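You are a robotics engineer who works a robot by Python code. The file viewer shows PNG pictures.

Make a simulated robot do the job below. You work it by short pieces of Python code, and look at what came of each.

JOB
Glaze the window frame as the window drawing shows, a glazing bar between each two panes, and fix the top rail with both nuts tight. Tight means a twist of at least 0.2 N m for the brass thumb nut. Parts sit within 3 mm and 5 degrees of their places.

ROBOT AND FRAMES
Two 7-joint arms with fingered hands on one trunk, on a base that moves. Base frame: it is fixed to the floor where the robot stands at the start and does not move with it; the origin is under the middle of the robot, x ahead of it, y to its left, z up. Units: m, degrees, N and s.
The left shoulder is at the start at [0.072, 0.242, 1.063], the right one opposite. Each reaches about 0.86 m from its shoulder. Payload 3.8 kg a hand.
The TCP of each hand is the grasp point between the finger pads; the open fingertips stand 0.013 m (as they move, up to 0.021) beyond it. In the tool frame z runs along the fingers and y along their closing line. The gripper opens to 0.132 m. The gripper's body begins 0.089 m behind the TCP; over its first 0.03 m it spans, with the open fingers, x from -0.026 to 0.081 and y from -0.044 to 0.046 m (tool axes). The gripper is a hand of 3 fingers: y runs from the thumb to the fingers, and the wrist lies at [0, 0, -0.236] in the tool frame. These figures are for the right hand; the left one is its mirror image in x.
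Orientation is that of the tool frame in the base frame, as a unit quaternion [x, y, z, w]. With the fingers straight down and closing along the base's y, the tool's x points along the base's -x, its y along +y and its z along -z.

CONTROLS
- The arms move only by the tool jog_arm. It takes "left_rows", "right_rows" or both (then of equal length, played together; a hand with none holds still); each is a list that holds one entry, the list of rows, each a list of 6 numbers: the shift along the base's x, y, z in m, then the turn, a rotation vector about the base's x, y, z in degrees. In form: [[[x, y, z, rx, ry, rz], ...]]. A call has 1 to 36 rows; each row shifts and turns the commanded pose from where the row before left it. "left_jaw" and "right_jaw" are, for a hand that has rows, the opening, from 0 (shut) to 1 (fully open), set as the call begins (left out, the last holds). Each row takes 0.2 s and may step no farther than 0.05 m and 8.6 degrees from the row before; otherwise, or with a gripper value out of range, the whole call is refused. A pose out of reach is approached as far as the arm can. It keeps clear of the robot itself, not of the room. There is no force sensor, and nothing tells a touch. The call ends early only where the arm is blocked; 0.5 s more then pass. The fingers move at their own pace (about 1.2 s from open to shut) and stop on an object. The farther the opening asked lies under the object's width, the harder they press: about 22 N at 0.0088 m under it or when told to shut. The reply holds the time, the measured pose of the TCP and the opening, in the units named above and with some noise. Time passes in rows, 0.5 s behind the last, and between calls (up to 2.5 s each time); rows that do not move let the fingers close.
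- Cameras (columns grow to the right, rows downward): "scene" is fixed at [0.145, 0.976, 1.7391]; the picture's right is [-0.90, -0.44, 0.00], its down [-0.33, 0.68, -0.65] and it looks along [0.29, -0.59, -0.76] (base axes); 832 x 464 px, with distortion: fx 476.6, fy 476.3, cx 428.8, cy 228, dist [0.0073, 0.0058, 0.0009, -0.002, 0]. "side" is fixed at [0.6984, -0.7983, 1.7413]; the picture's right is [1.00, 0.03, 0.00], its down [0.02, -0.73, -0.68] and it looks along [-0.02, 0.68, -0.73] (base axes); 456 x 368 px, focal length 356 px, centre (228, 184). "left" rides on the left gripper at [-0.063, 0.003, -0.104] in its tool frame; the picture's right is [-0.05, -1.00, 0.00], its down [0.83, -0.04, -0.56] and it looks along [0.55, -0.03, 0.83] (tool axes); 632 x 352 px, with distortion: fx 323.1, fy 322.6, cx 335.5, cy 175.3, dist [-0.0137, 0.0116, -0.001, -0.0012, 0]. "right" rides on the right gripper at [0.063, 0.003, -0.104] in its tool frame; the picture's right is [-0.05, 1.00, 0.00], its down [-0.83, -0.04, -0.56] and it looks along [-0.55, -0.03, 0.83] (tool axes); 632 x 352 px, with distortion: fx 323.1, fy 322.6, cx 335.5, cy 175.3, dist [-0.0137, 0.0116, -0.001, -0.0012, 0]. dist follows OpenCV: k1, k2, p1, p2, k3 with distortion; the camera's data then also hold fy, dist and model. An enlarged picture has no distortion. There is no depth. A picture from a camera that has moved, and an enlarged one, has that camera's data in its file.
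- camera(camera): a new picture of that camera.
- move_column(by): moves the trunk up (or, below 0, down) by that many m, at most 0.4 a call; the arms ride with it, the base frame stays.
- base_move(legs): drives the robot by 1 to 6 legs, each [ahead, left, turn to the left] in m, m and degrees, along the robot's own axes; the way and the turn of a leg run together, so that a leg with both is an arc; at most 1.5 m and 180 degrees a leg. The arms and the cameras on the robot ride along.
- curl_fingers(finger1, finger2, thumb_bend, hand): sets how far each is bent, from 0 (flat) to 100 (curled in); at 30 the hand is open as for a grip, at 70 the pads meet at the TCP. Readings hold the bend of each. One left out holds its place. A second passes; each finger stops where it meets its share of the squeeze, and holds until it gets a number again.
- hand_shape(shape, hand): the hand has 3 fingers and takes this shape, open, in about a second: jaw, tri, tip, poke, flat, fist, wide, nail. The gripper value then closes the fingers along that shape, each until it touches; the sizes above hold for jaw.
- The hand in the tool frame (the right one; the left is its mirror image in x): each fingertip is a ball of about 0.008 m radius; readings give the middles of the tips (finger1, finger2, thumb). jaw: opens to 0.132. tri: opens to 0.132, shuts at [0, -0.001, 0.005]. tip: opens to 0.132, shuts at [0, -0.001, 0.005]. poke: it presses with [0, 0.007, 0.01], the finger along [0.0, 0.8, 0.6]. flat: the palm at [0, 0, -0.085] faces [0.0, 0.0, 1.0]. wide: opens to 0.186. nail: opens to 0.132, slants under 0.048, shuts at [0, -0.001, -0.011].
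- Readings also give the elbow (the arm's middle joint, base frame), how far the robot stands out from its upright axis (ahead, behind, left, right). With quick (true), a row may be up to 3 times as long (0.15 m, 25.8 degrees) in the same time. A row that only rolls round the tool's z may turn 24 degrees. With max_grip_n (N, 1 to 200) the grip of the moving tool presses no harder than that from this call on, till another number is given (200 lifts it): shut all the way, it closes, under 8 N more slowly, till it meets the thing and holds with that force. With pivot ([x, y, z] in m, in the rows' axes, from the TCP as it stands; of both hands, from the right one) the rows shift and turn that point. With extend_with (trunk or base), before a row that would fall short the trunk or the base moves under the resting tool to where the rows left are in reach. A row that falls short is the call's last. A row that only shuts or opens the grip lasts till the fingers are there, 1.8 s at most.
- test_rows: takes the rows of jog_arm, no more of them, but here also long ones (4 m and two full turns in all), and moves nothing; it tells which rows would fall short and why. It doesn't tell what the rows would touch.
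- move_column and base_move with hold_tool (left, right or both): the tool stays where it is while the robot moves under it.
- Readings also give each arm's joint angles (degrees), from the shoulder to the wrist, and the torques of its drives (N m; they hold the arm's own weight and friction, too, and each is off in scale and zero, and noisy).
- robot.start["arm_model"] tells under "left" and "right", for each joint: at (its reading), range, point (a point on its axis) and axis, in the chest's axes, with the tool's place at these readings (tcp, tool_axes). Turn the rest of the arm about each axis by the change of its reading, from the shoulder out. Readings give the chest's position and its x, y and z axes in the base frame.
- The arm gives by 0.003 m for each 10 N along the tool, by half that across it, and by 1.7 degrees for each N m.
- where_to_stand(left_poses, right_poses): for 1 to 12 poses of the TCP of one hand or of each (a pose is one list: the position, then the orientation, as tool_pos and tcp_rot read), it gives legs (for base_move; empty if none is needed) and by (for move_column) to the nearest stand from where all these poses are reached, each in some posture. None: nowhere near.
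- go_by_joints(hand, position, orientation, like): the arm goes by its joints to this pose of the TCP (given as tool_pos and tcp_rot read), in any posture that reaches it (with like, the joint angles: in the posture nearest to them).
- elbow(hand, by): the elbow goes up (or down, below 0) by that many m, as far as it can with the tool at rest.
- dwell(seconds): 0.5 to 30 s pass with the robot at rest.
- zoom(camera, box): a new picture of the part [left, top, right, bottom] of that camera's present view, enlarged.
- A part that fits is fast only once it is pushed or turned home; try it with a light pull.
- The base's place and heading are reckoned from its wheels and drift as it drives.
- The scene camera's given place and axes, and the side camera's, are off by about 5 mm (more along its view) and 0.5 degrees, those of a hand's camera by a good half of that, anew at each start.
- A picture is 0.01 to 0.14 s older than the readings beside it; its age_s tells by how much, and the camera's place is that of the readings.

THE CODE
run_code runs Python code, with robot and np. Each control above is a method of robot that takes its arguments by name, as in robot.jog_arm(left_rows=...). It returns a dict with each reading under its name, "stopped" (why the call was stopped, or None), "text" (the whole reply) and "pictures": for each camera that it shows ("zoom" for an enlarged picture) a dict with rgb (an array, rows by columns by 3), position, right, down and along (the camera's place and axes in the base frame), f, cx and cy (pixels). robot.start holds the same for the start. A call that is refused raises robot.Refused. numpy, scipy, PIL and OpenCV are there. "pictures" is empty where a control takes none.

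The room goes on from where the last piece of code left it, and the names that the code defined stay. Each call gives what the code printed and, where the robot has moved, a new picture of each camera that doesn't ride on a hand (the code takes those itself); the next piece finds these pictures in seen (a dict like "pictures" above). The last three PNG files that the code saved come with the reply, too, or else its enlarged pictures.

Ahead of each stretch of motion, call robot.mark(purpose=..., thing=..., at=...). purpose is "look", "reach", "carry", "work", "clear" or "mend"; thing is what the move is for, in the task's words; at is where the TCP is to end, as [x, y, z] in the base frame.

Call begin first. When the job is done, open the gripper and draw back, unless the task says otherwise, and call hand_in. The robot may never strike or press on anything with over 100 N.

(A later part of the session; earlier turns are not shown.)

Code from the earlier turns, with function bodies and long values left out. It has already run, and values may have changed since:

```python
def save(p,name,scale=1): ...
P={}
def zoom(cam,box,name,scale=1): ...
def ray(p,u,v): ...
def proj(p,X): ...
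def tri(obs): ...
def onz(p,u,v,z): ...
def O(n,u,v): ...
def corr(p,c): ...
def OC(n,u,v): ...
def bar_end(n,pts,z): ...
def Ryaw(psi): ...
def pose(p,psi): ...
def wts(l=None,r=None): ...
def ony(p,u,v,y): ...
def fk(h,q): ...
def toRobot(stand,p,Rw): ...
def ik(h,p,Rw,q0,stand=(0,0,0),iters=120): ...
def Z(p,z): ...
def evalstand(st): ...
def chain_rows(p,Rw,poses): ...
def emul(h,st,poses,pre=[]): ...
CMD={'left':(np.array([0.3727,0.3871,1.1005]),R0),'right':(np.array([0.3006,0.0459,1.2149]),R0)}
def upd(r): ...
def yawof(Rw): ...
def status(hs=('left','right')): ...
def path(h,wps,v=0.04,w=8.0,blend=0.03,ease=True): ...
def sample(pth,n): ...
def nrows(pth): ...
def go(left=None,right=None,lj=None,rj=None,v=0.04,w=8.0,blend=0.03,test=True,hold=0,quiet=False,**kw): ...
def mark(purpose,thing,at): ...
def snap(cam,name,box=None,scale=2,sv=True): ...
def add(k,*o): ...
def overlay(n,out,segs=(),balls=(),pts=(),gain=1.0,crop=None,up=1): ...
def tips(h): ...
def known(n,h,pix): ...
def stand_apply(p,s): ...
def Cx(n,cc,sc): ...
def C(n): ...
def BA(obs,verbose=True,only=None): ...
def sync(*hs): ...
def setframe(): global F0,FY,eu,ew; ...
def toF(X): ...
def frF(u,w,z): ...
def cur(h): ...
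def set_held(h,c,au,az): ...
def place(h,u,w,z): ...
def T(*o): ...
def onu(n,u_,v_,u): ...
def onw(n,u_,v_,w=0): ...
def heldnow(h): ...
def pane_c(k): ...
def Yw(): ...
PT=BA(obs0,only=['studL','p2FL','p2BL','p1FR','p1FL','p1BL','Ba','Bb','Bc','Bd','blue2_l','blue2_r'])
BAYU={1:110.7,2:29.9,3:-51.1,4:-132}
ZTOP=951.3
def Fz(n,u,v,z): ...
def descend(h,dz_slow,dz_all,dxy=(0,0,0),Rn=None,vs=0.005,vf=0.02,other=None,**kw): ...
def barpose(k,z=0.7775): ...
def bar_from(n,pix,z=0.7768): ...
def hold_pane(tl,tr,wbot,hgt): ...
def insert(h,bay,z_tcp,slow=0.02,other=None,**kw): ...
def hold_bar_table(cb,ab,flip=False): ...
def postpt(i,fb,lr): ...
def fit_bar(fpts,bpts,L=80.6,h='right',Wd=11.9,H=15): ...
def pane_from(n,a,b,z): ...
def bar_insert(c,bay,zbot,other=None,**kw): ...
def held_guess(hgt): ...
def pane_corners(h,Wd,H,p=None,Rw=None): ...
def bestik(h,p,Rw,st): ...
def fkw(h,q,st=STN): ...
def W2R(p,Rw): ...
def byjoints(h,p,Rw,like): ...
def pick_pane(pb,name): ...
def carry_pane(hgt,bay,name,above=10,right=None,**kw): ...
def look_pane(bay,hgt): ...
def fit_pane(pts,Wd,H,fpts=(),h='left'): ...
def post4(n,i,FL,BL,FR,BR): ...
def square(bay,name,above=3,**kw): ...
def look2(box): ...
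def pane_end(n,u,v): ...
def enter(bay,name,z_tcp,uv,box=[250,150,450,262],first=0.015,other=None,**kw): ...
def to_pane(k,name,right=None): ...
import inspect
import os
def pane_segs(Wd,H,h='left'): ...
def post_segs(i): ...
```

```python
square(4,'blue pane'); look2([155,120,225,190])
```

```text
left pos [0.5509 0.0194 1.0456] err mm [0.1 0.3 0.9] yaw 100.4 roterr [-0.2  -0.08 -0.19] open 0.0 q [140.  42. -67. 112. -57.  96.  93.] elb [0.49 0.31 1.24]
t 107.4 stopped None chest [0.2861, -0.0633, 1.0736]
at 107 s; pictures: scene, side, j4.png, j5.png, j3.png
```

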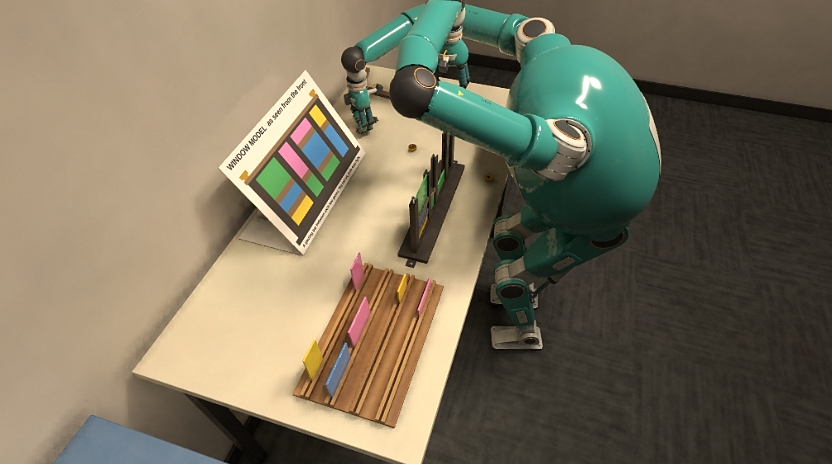

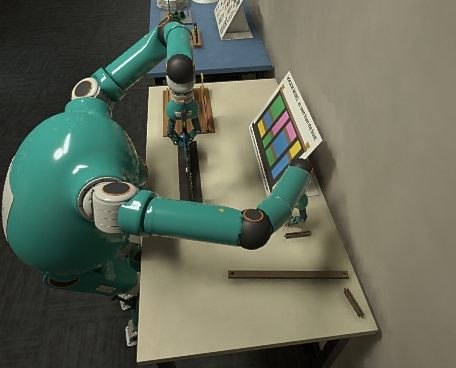

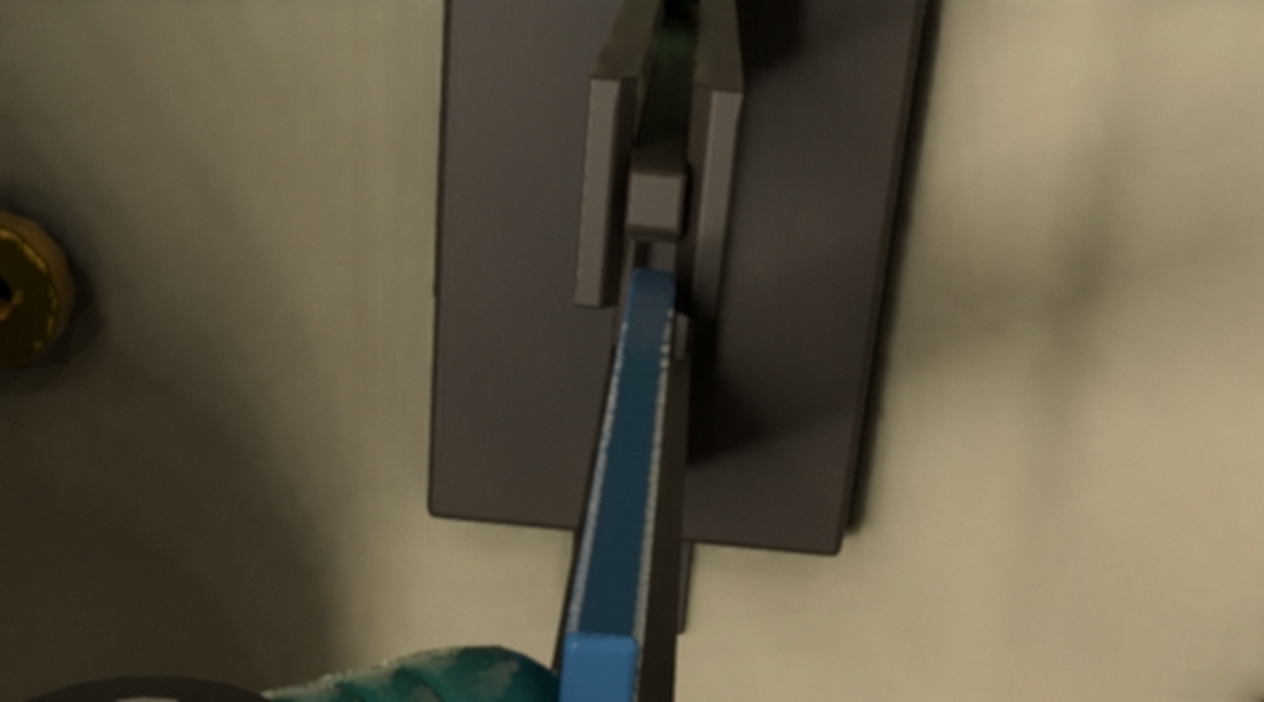

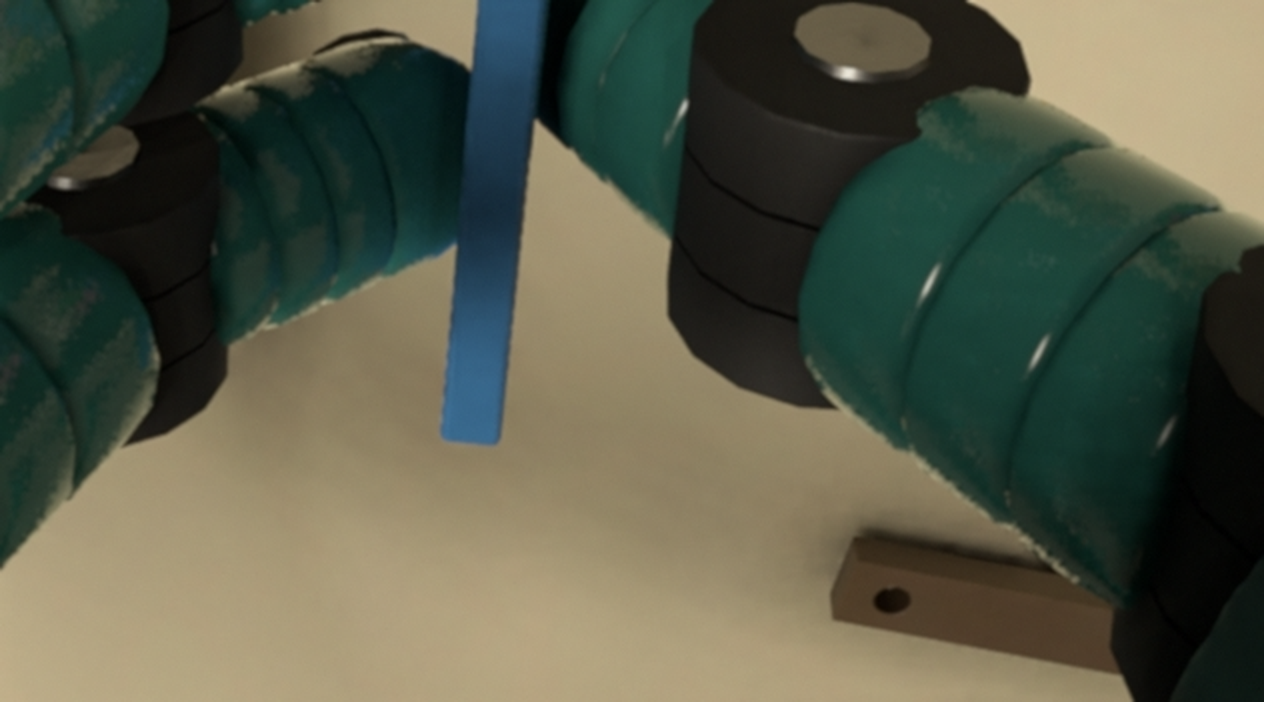

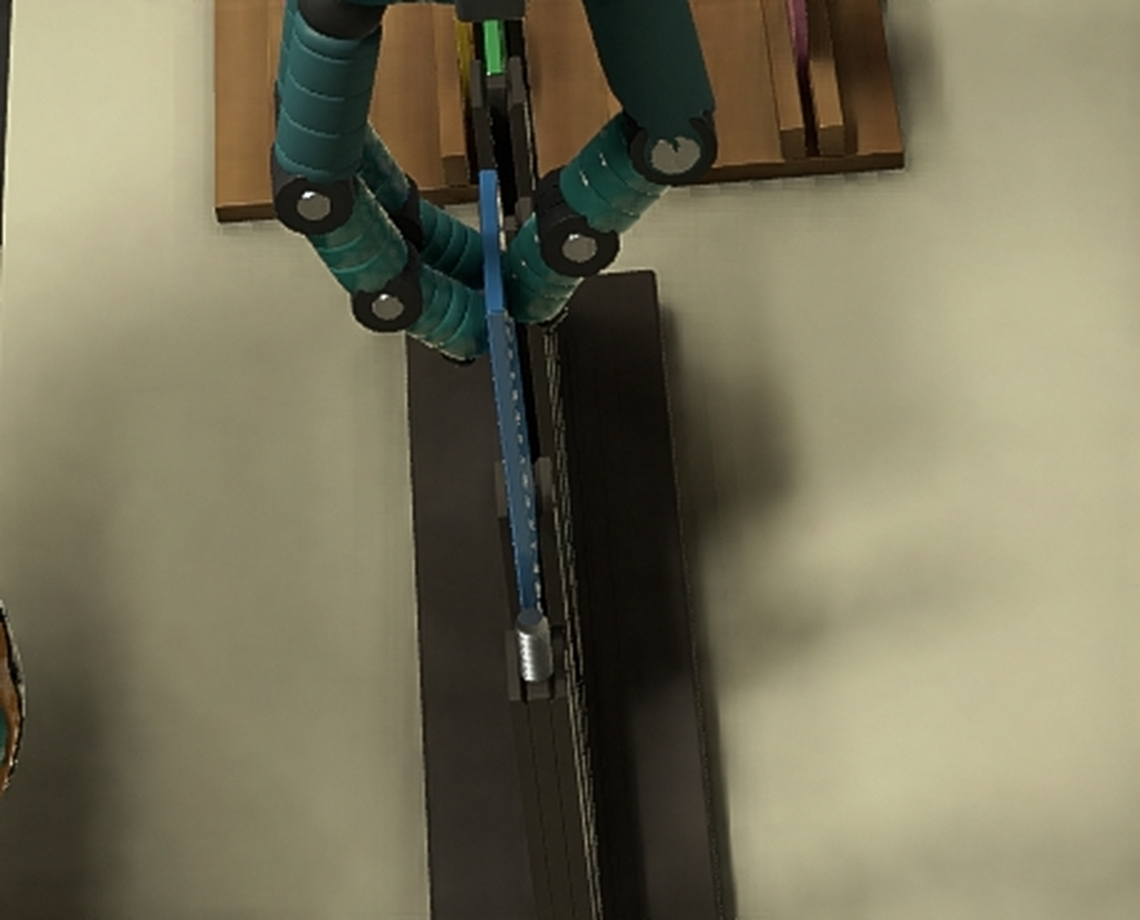

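```python
c=fit_pane([('j4',653,270,(1,0)),('j4',602,634,(1,1)),('j5',470,442,(-1,1)),('j3',488,171,(1,1)),('j3',496,312,(-1,1))],50,100,post4('j4',4,(591,76),(742,93),(574,304),(717,316)))
f=toF(c)
if abs(f[0]-BAYU[4])<1.5 and abs(f[1])<1.5:
    ok=enter(4,'blue pane',0.9685,(470,442))
    snap('left','j6',None,1.5); snap('side','j3',[155,120,225,190],2)
```

```text
cam shift [1.4 0.4 0.4] rms 0.68 bottom centre [-132.48    0.28  955.4 ] +-u 0.20 rot(w,u,z) [-0.34 -0.14 -0.24] in tool [ 1.  -3.6 90.1]
corr [-0.0569 -0.0507 -0.004 ]
left pos [0.5499 0.0197 1.0296] err mm [-1.   0.4 -1. ] yaw 100.9 roterr [0.07 0.09 0.16] open 0.0 q [139.  42. -68. 113. -58.  95.  94.] elb [0.49 0.31 1.23]
t 108.4 stopped None chest [0.2861, -0.063, 1.0736]
[13.01, 5.09, 5.66, -1.84, -0.01, -0.08, -0.22]
pane end 442 444
left pos [0.5493 0.0198 0.9676] err mm [-1.6  0.5 -0.9] yaw 100.9 roterr [0.07 0.09 0.16] open 0.0 q [133.  41. -72. 119. -66.  89.  97.] elb [0.51 0.31 1.2 ]
t 109.7 stopped None chest [0.2861, -0.0631, 1.0736]
at 110 s; pictures: scene, side, j5.png, j6.png, j3.png
```

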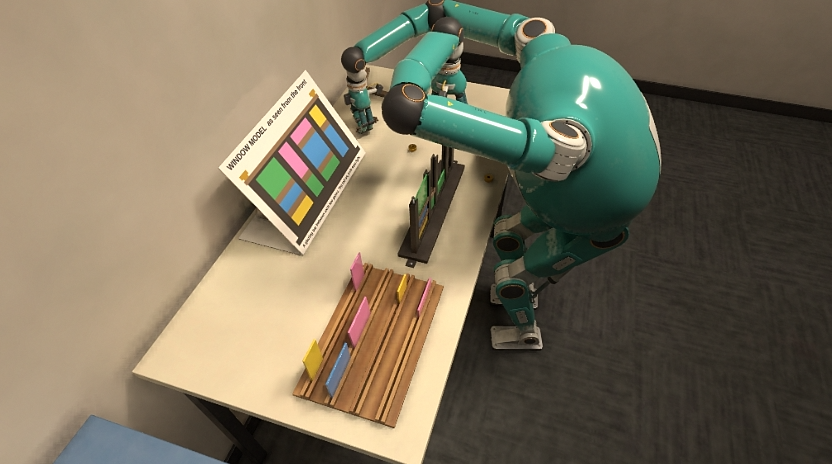

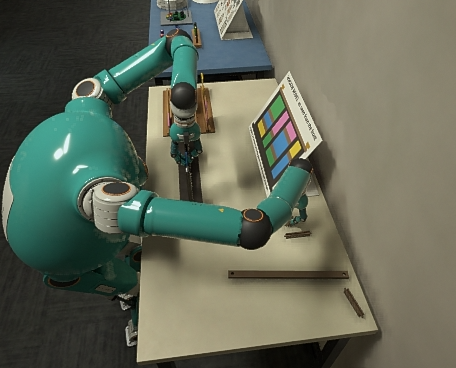

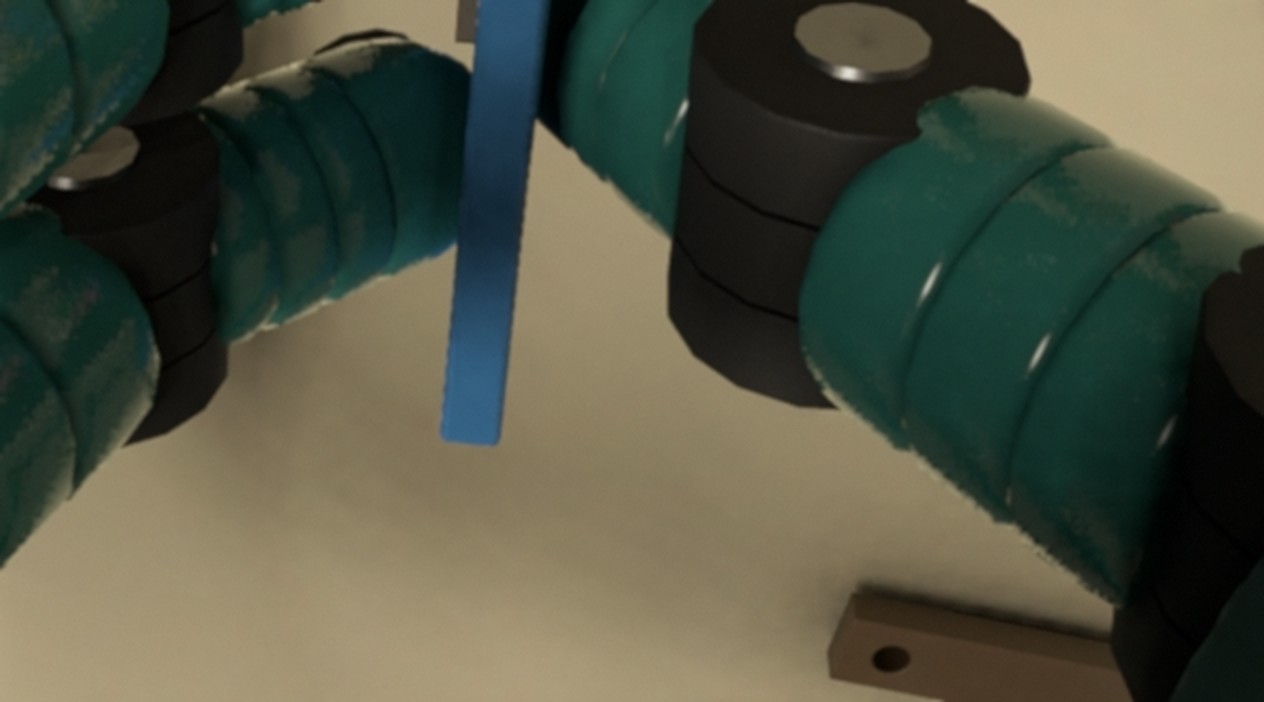

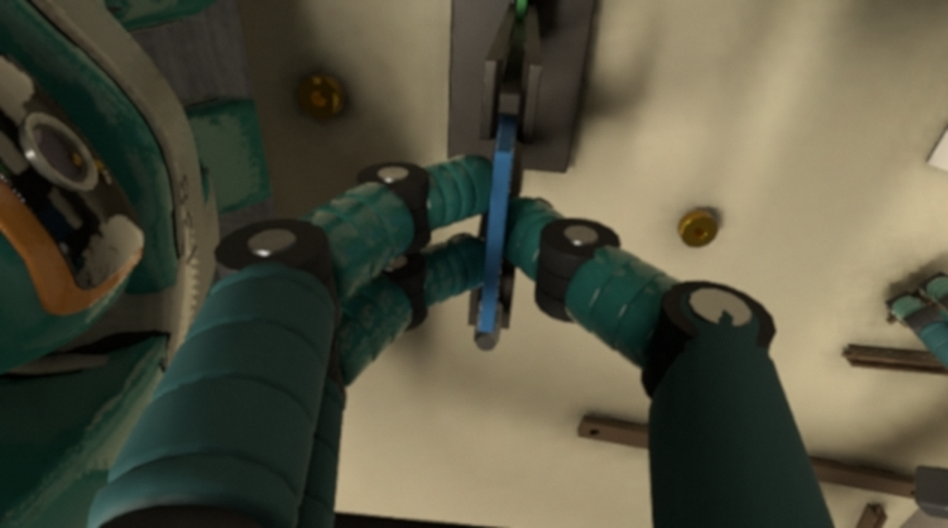

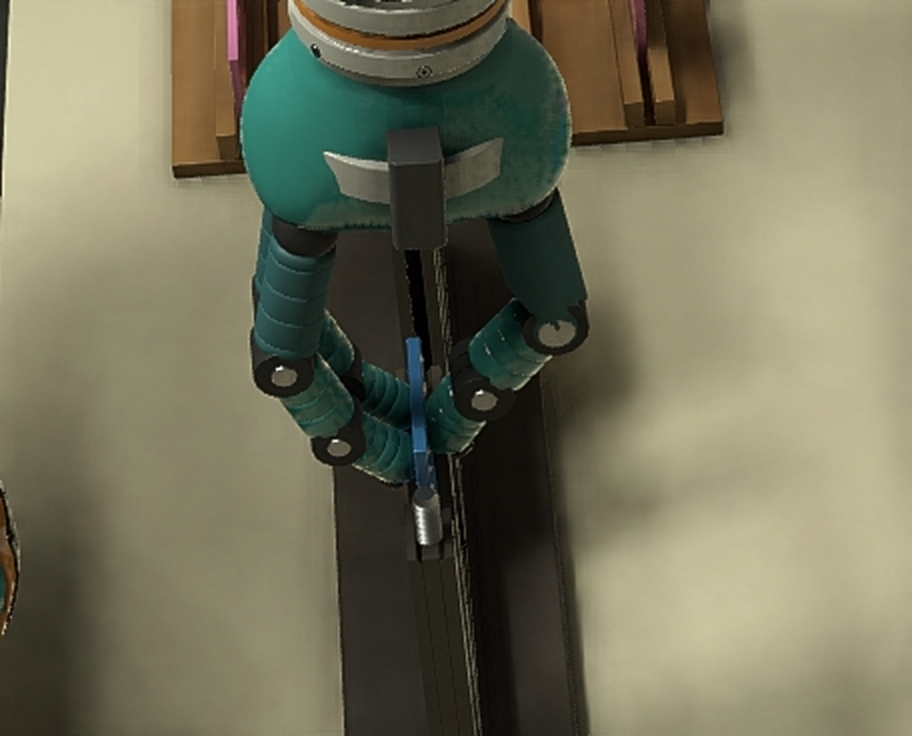

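```python
mark('clear','blue pane',CMD['left'][0]); go(left=[],lj=0.16,hold=1)
snap('left','j6',[220,0,450,250],2); snap('scene','s1',[390,110,490,270],2)
t=place('right',BAYU[4],0,ZTOP+8); print(t[0],yawof(t[1]))
```

```text
left pos [0.55   0.0203 0.9675] err mm [-0.9  1.  -1. ] yaw 100.9 roterr [-0.07 -0.09  0.16] open 0.0201 q [133.  41. -72. 119. -66.  89.  97.] elb [0.51 0.31 1.2 ]
t 110.9 stopped None chest [0.2861, -0.0631, 1.0736]
[0.5503 0.0189 0.9746] 98.16794827170075
at 111 s; pictures: scene, side, j6.png, s1.png
```

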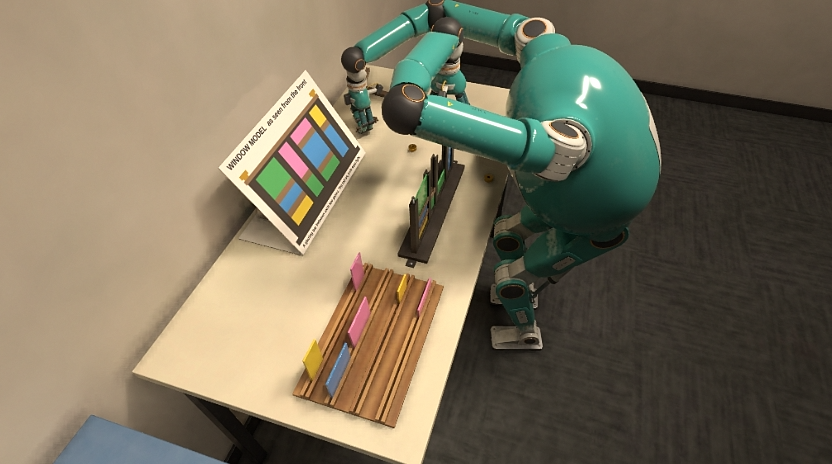

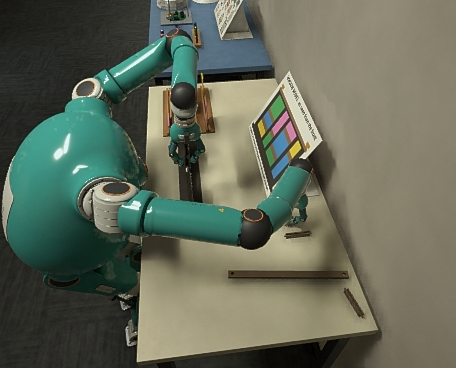

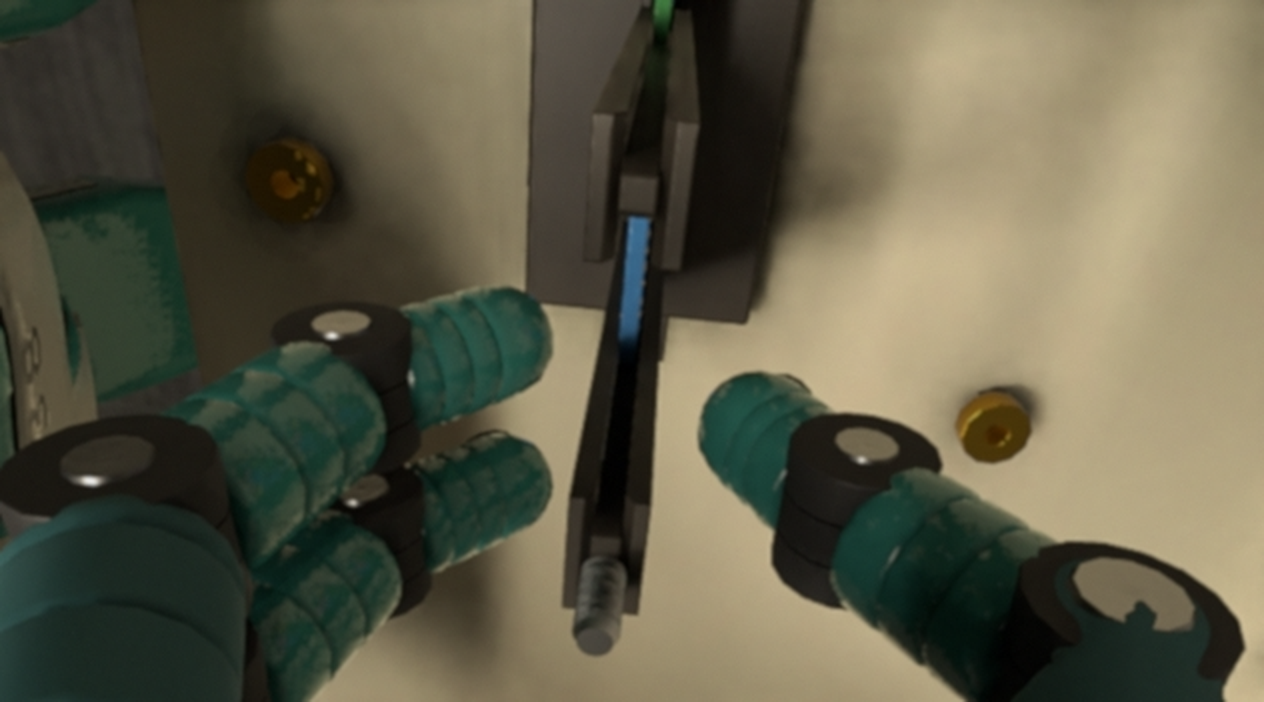

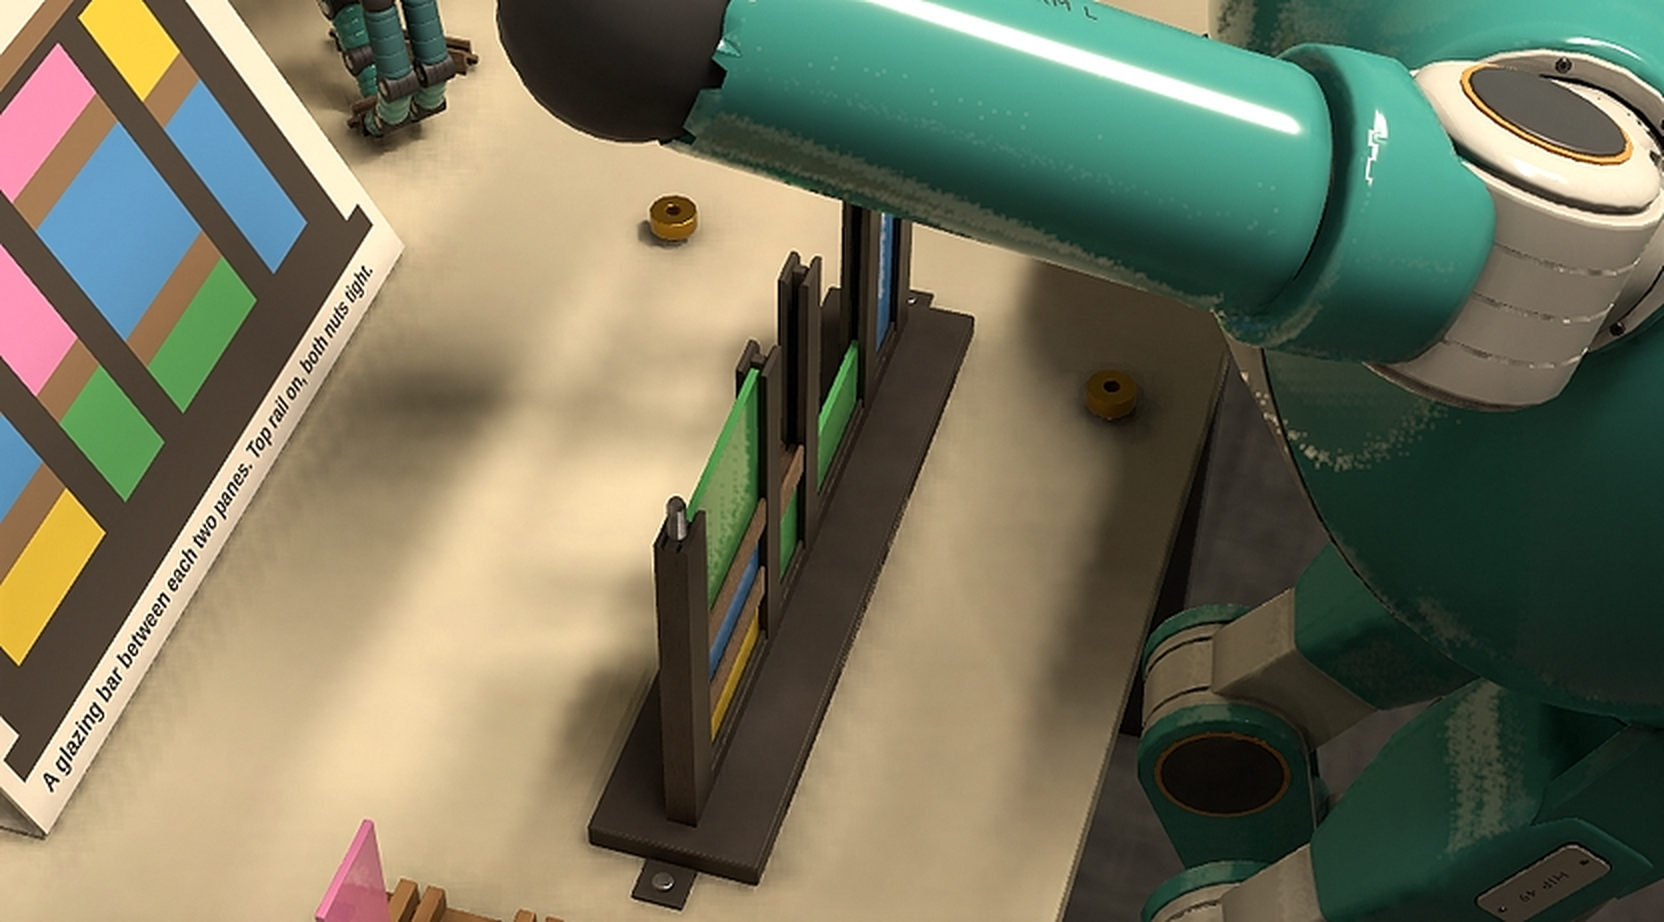

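```python
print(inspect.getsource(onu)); 
print(toF(onu(*OC('j6',627,362),-152.0)),toF(onu(*OC('j6',627,362),-157.0)))
pr=CMD['right'][0]; t=place('right',BAYU[4],0,ZTOP+8)
rp=[(Z(pr,0.83),CMD['right'][1]),(frF(-160,200,990),Ryaw(80)),(frF(-132,20,1000),t[1]),(Z(t[0],t[0][2]+0.008),t[1]),t]
pl=CMD['left'][0]; pb=pane_c('pink4'); print(pb)
go(left=[(Z(pl,1.005),Yw()),(frF(215,toF(pb)[1]*0.25,1005),Yw()),(Z(pb,max(pb[2]+0.08,0.92)),Yw()),(Z(pb,pb[2]+0.03),Yw())],right=rp,blend=0.022,test='only')
```

```text
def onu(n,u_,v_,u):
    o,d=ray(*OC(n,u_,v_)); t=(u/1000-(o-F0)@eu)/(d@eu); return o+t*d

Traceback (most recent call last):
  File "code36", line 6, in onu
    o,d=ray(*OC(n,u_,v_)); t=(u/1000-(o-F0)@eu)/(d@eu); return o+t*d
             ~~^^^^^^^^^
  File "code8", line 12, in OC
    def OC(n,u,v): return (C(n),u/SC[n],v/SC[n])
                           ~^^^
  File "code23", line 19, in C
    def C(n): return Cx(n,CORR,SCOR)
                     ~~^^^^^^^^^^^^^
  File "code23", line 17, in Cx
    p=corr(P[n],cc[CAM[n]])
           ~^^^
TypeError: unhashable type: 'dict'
at 111 s; pictures: none, as the robot has not moved
```

```python
print(toF(onu('j6',627,362,-152.0)),toF(onu('j6',627,362,-157.0)))
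pr=CMD['right'][0]; t=place('right',BAYU[4],0,ZTOP+8)
rp=[(Z(pr,0.83),CMD['right'][1]),(frF(-160,200,990),Ryaw(80)),(frF(-132,20,1000),t[1]),(Z(t[0],t[0][2]+0.008),t[1]),t]
pl=CMD['left'][0]; pb=pane_c('pink4'); print(pb)
go(left=[(Z(pl,1.005),Yw()),(frF(215,toF(pb)[1]*0.25,1005),Yw()),(Z(pb,max(pb[2]+0.08,0.92)),Yw()),(Z(pb,pb[2]+0.03),Yw())],right=rp,blend=0.022,test='only')
```

```text
[-152.        0.2425  900.144 ] [-157.        0.1268  889.2607]
[0.5783 0.4662 0.8687]
ok 15
at 111 s; pictures: scene, side
```

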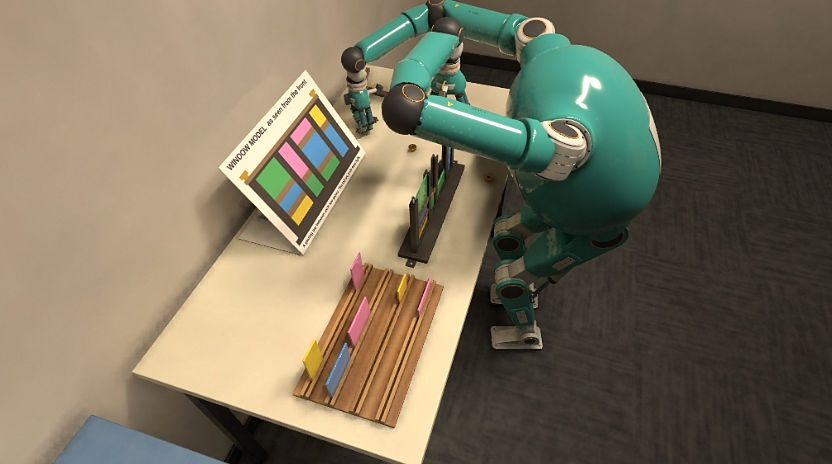

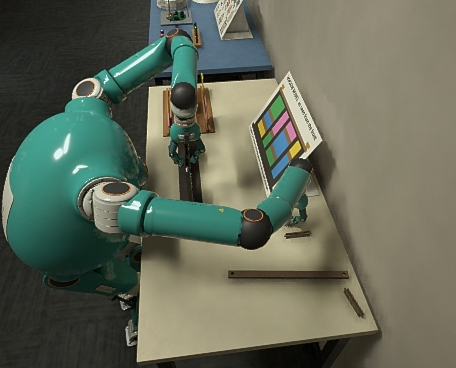

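```python
rp=[(Z(pr,0.83),CMD['right'][1]),(frF(-225,190,985),Ryaw(80)),(frF(-135,30,1005),t[1]),(Z(t[0],t[0][2]+0.008),t[1]),t]
def to_pane2(k,name,right=None,markr=None,**kw):
    pl=CMD['left'][0]; pb=pane_c(k)
    if markr: mark(*markr)
    else: mark('reach',name,Z(pb,pb[2]+0.03))
    go(left=[(Z(pl,1.005),Yw()),(frF(215,toF(pb)[1]*0.25,1005),Yw()),(Z(pb,max(pb[2]+0.08,0.92)),Yw()),(Z(pb,pb[2]+0.03),Yw())],right=right,blend=0.022,**kw)
    snap('left','k6',[170,0,520,280],2)
to_pane2('pink4','pink pane',right=rp,markr=('carry','glazing bar',t[0]))
snap('right','b1',[230,40,430,152],2); snap('right','b2',[240,150,440,262],2)
```

```text
left pos [0.5784 0.4666 0.8974] err mm [ 0.1  0.4 -1.3] yaw 98.5 roterr [-0.02  0.32 -0.12] open 0.0202 q [106.  92. -75.  99. -78.  88.  18.] elb [0.28 0.49 1.14]
right pos [0.549  0.0197 0.9753] err mm [-1.3  0.7  0.7] yaw 98.1 roterr [ 0.01 -0.16 -0.02] open 0.0093 q [132.  48. -69. 126. 114. -89. -58.] elb [ 0.71 -0.22  1.2 ]
t 114.3 stopped None chest [0.2862, -0.0621, 1.0732]
at 114 s; pictures: scene, side, k6.png, b1.png, b2.png
```

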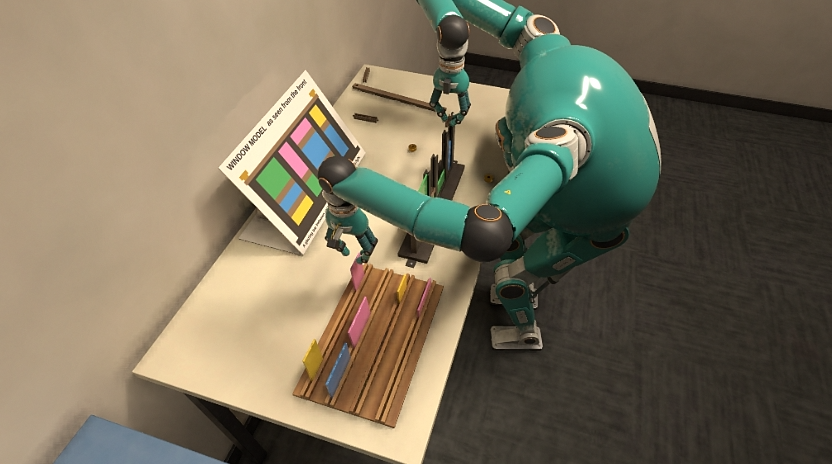

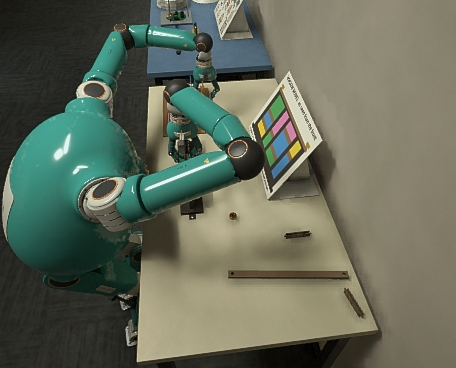

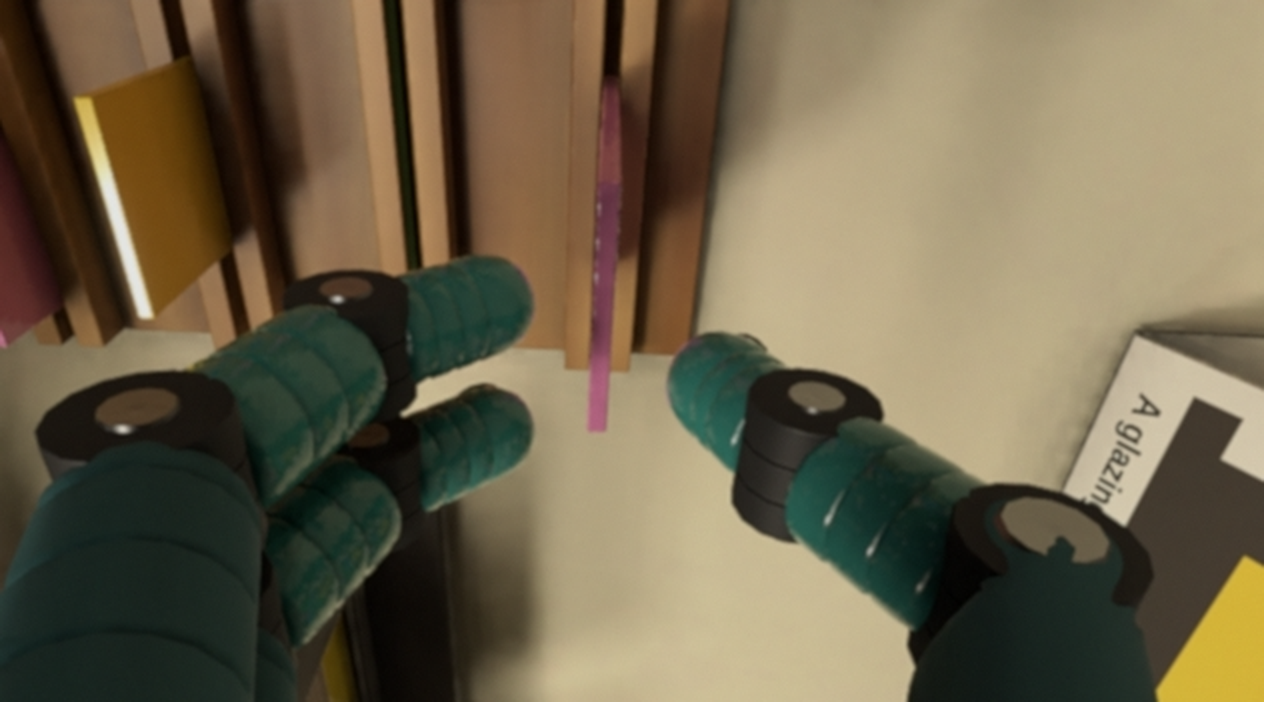

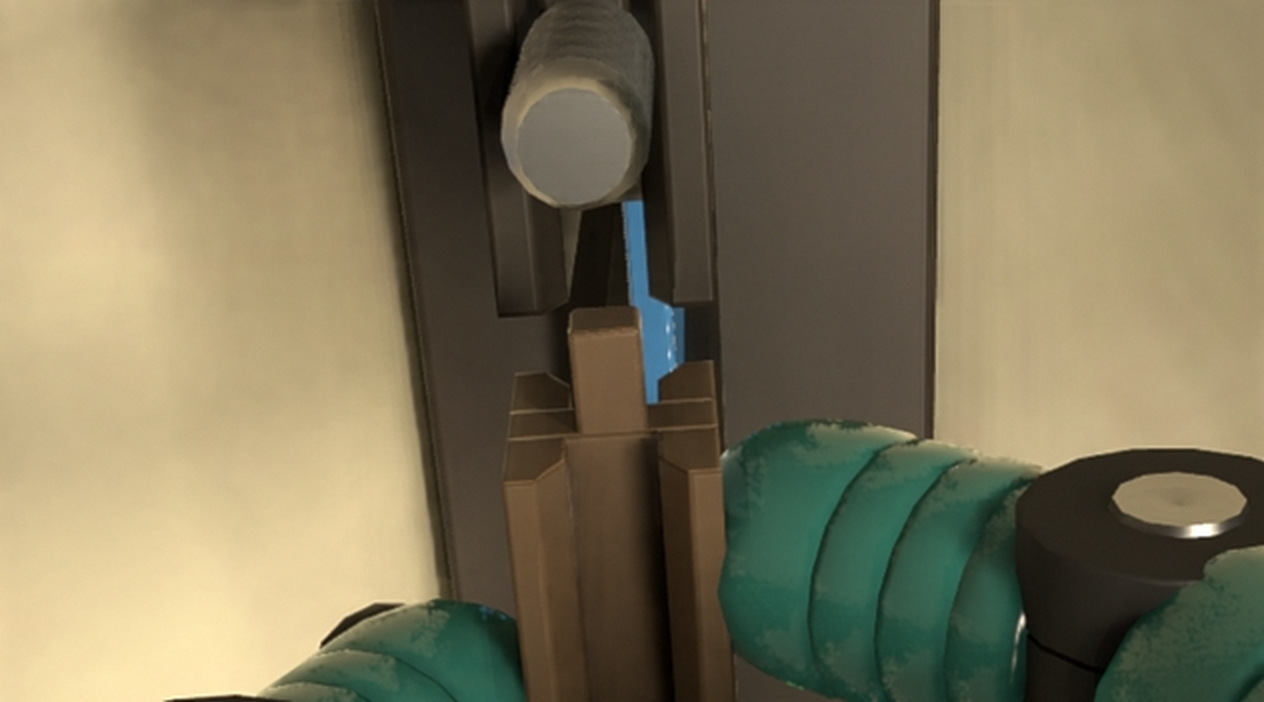

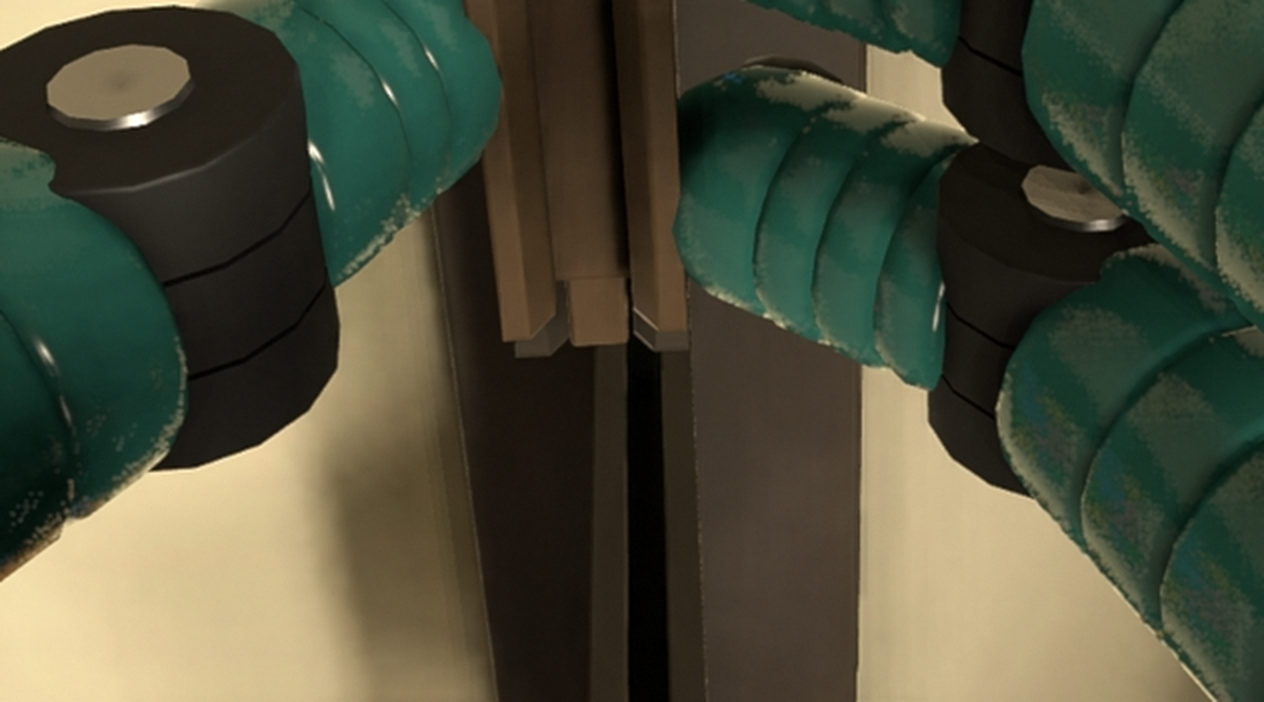

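```python
snap('scene','s1',[420,95,490,175],1.5)
fp=[('b1',498,317,postpt(5,'B','L')),('b1',717,301,postpt(5,'F','L')),('b2',516,358,postpt(4,'B','L')),('b2',688,349,postpt(4,'F','L')),('b1',574,146,PT['studR'])]
bp=[('b1',504,483,(-1,1,1)),('b1',721,470,(-1,-1,1)),('b1',515,375,(-1,1,0)),('b1',712,361,(-1,-1,0)),('b2',504,342,(1,1,1)),('b2',685,331,(1,-1,1))]
c=fit_bar(fp,bp,L=38.3)
def bar_segs(c,Ro,L,Wd=11.9,H=15):
    f=lambda a,b,t:c+Ro.apply(np.array([b*Wd/2,a*L/2,t*H])/1000); S=[]
    for t in(0,1):
        S+=[(f(1,1,t),f(-1,1,t)),(f(1,-1,t),f(-1,-1,t)),(f(1,1,t),f(1,-1,t)),(f(-1,1,t),f(-1,-1,t))]
    return S
overlay('s1','o1.png',bar_segs(c,heldnow('right')[1],38.3)+post_segs(4)+post_segs(5)+[(frF(-107,0,886.3),frF(-157,0,886.3),(255,255,0))],gain=1.4)
```

```text
cam shift [ 0.4 -0.4 -2.9] rms 0.75
bar bottom centre [-132.25   -0.61  960.15] rot(w,u,z) [-0.93 -1.4   0.06] in tool [-0.3 -0.1 12.3]
at 114 s; pictures: s1.png, o1.png
```

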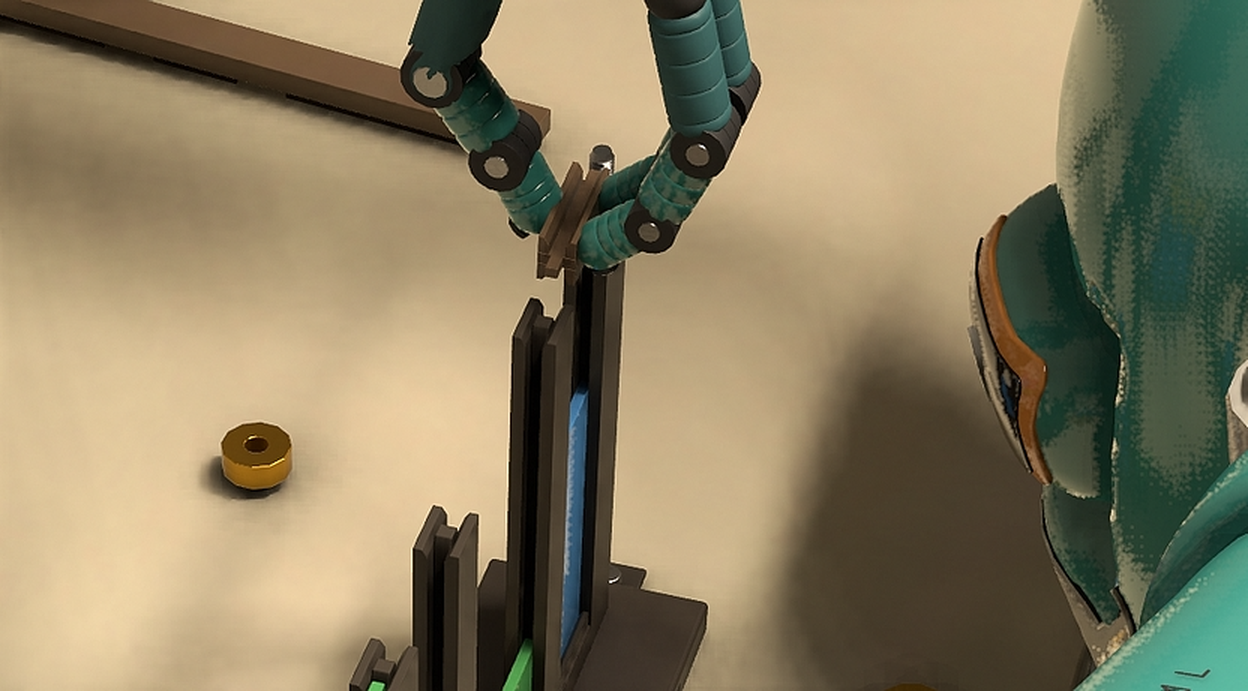

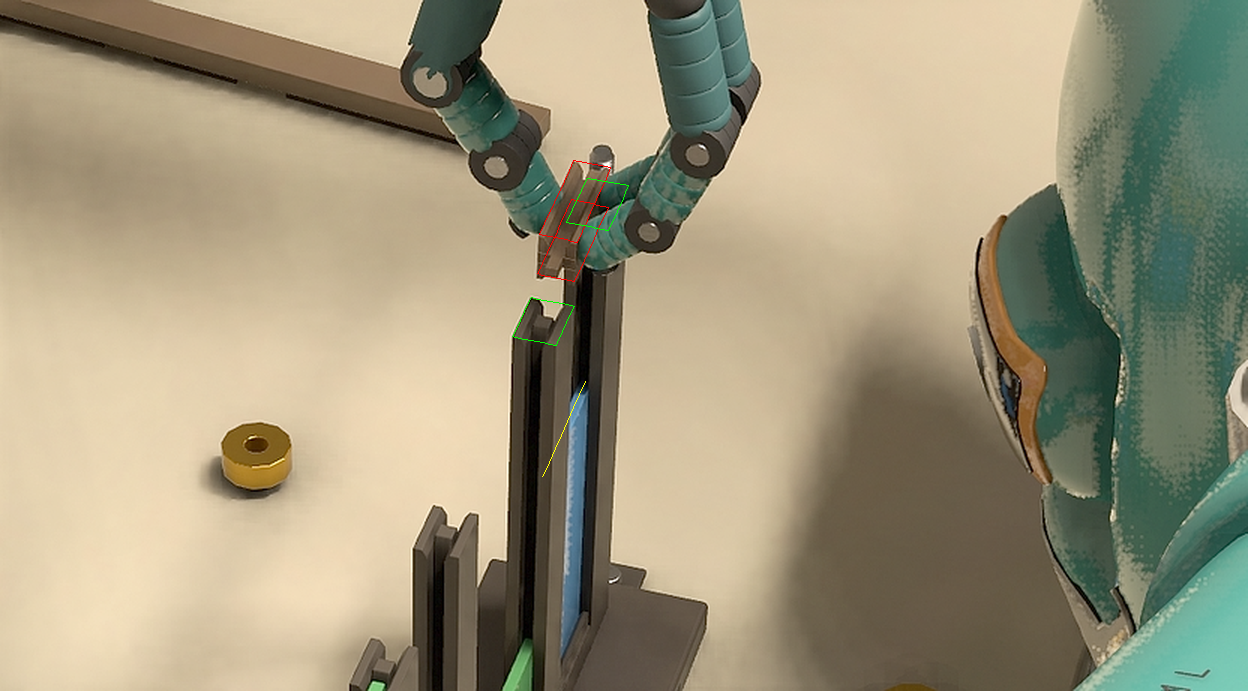

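```python
pb,ap=pane_from('k6',(609,184),(597,431),0.8687)
sync('left'); g=Z(pb,pb[2]-0.008)
mark('carry','glazing bar',Z(CMD['right'][0],0.8965))
bar_insert(c,4,882.3,other=[(g,Yw())])
snap('right','b1',[230,40,430,152],2); snap('scene','s1',[420,95,490,175],1.5)
```

```text
pane [0.5791 0.4644 0.8687] len 50.0 ang 98.9
corr 0.24522463504720804 0.6129185211340948
right pos [0.5502 0.0197 0.8976] err mm [0.2 0.  3. ] yaw 98.2 roterr [0.16 0.01 0.08] open 0.0089 q [125.  46. -76. 130. 102. -84. -54.] elb [ 0.73 -0.21  1.16]
left pos [0.5801 0.4646 0.8619] err mm [1.  0.2 1.2] yaw 98.6 roterr [-0.01  0.16 -0.03] open 0.0202 q [102.  91. -76. 100. -81.  83.  19.] elb [0.28 0.49 1.13]
t 116.5 stopped None chest [0.286, -0.0624, 1.0731]
[11.2, 1.97, 5.84, -1.83, -0.16, -0.05, -0.02]
at 117 s; pictures: scene, side, b1.png, s1.png
```

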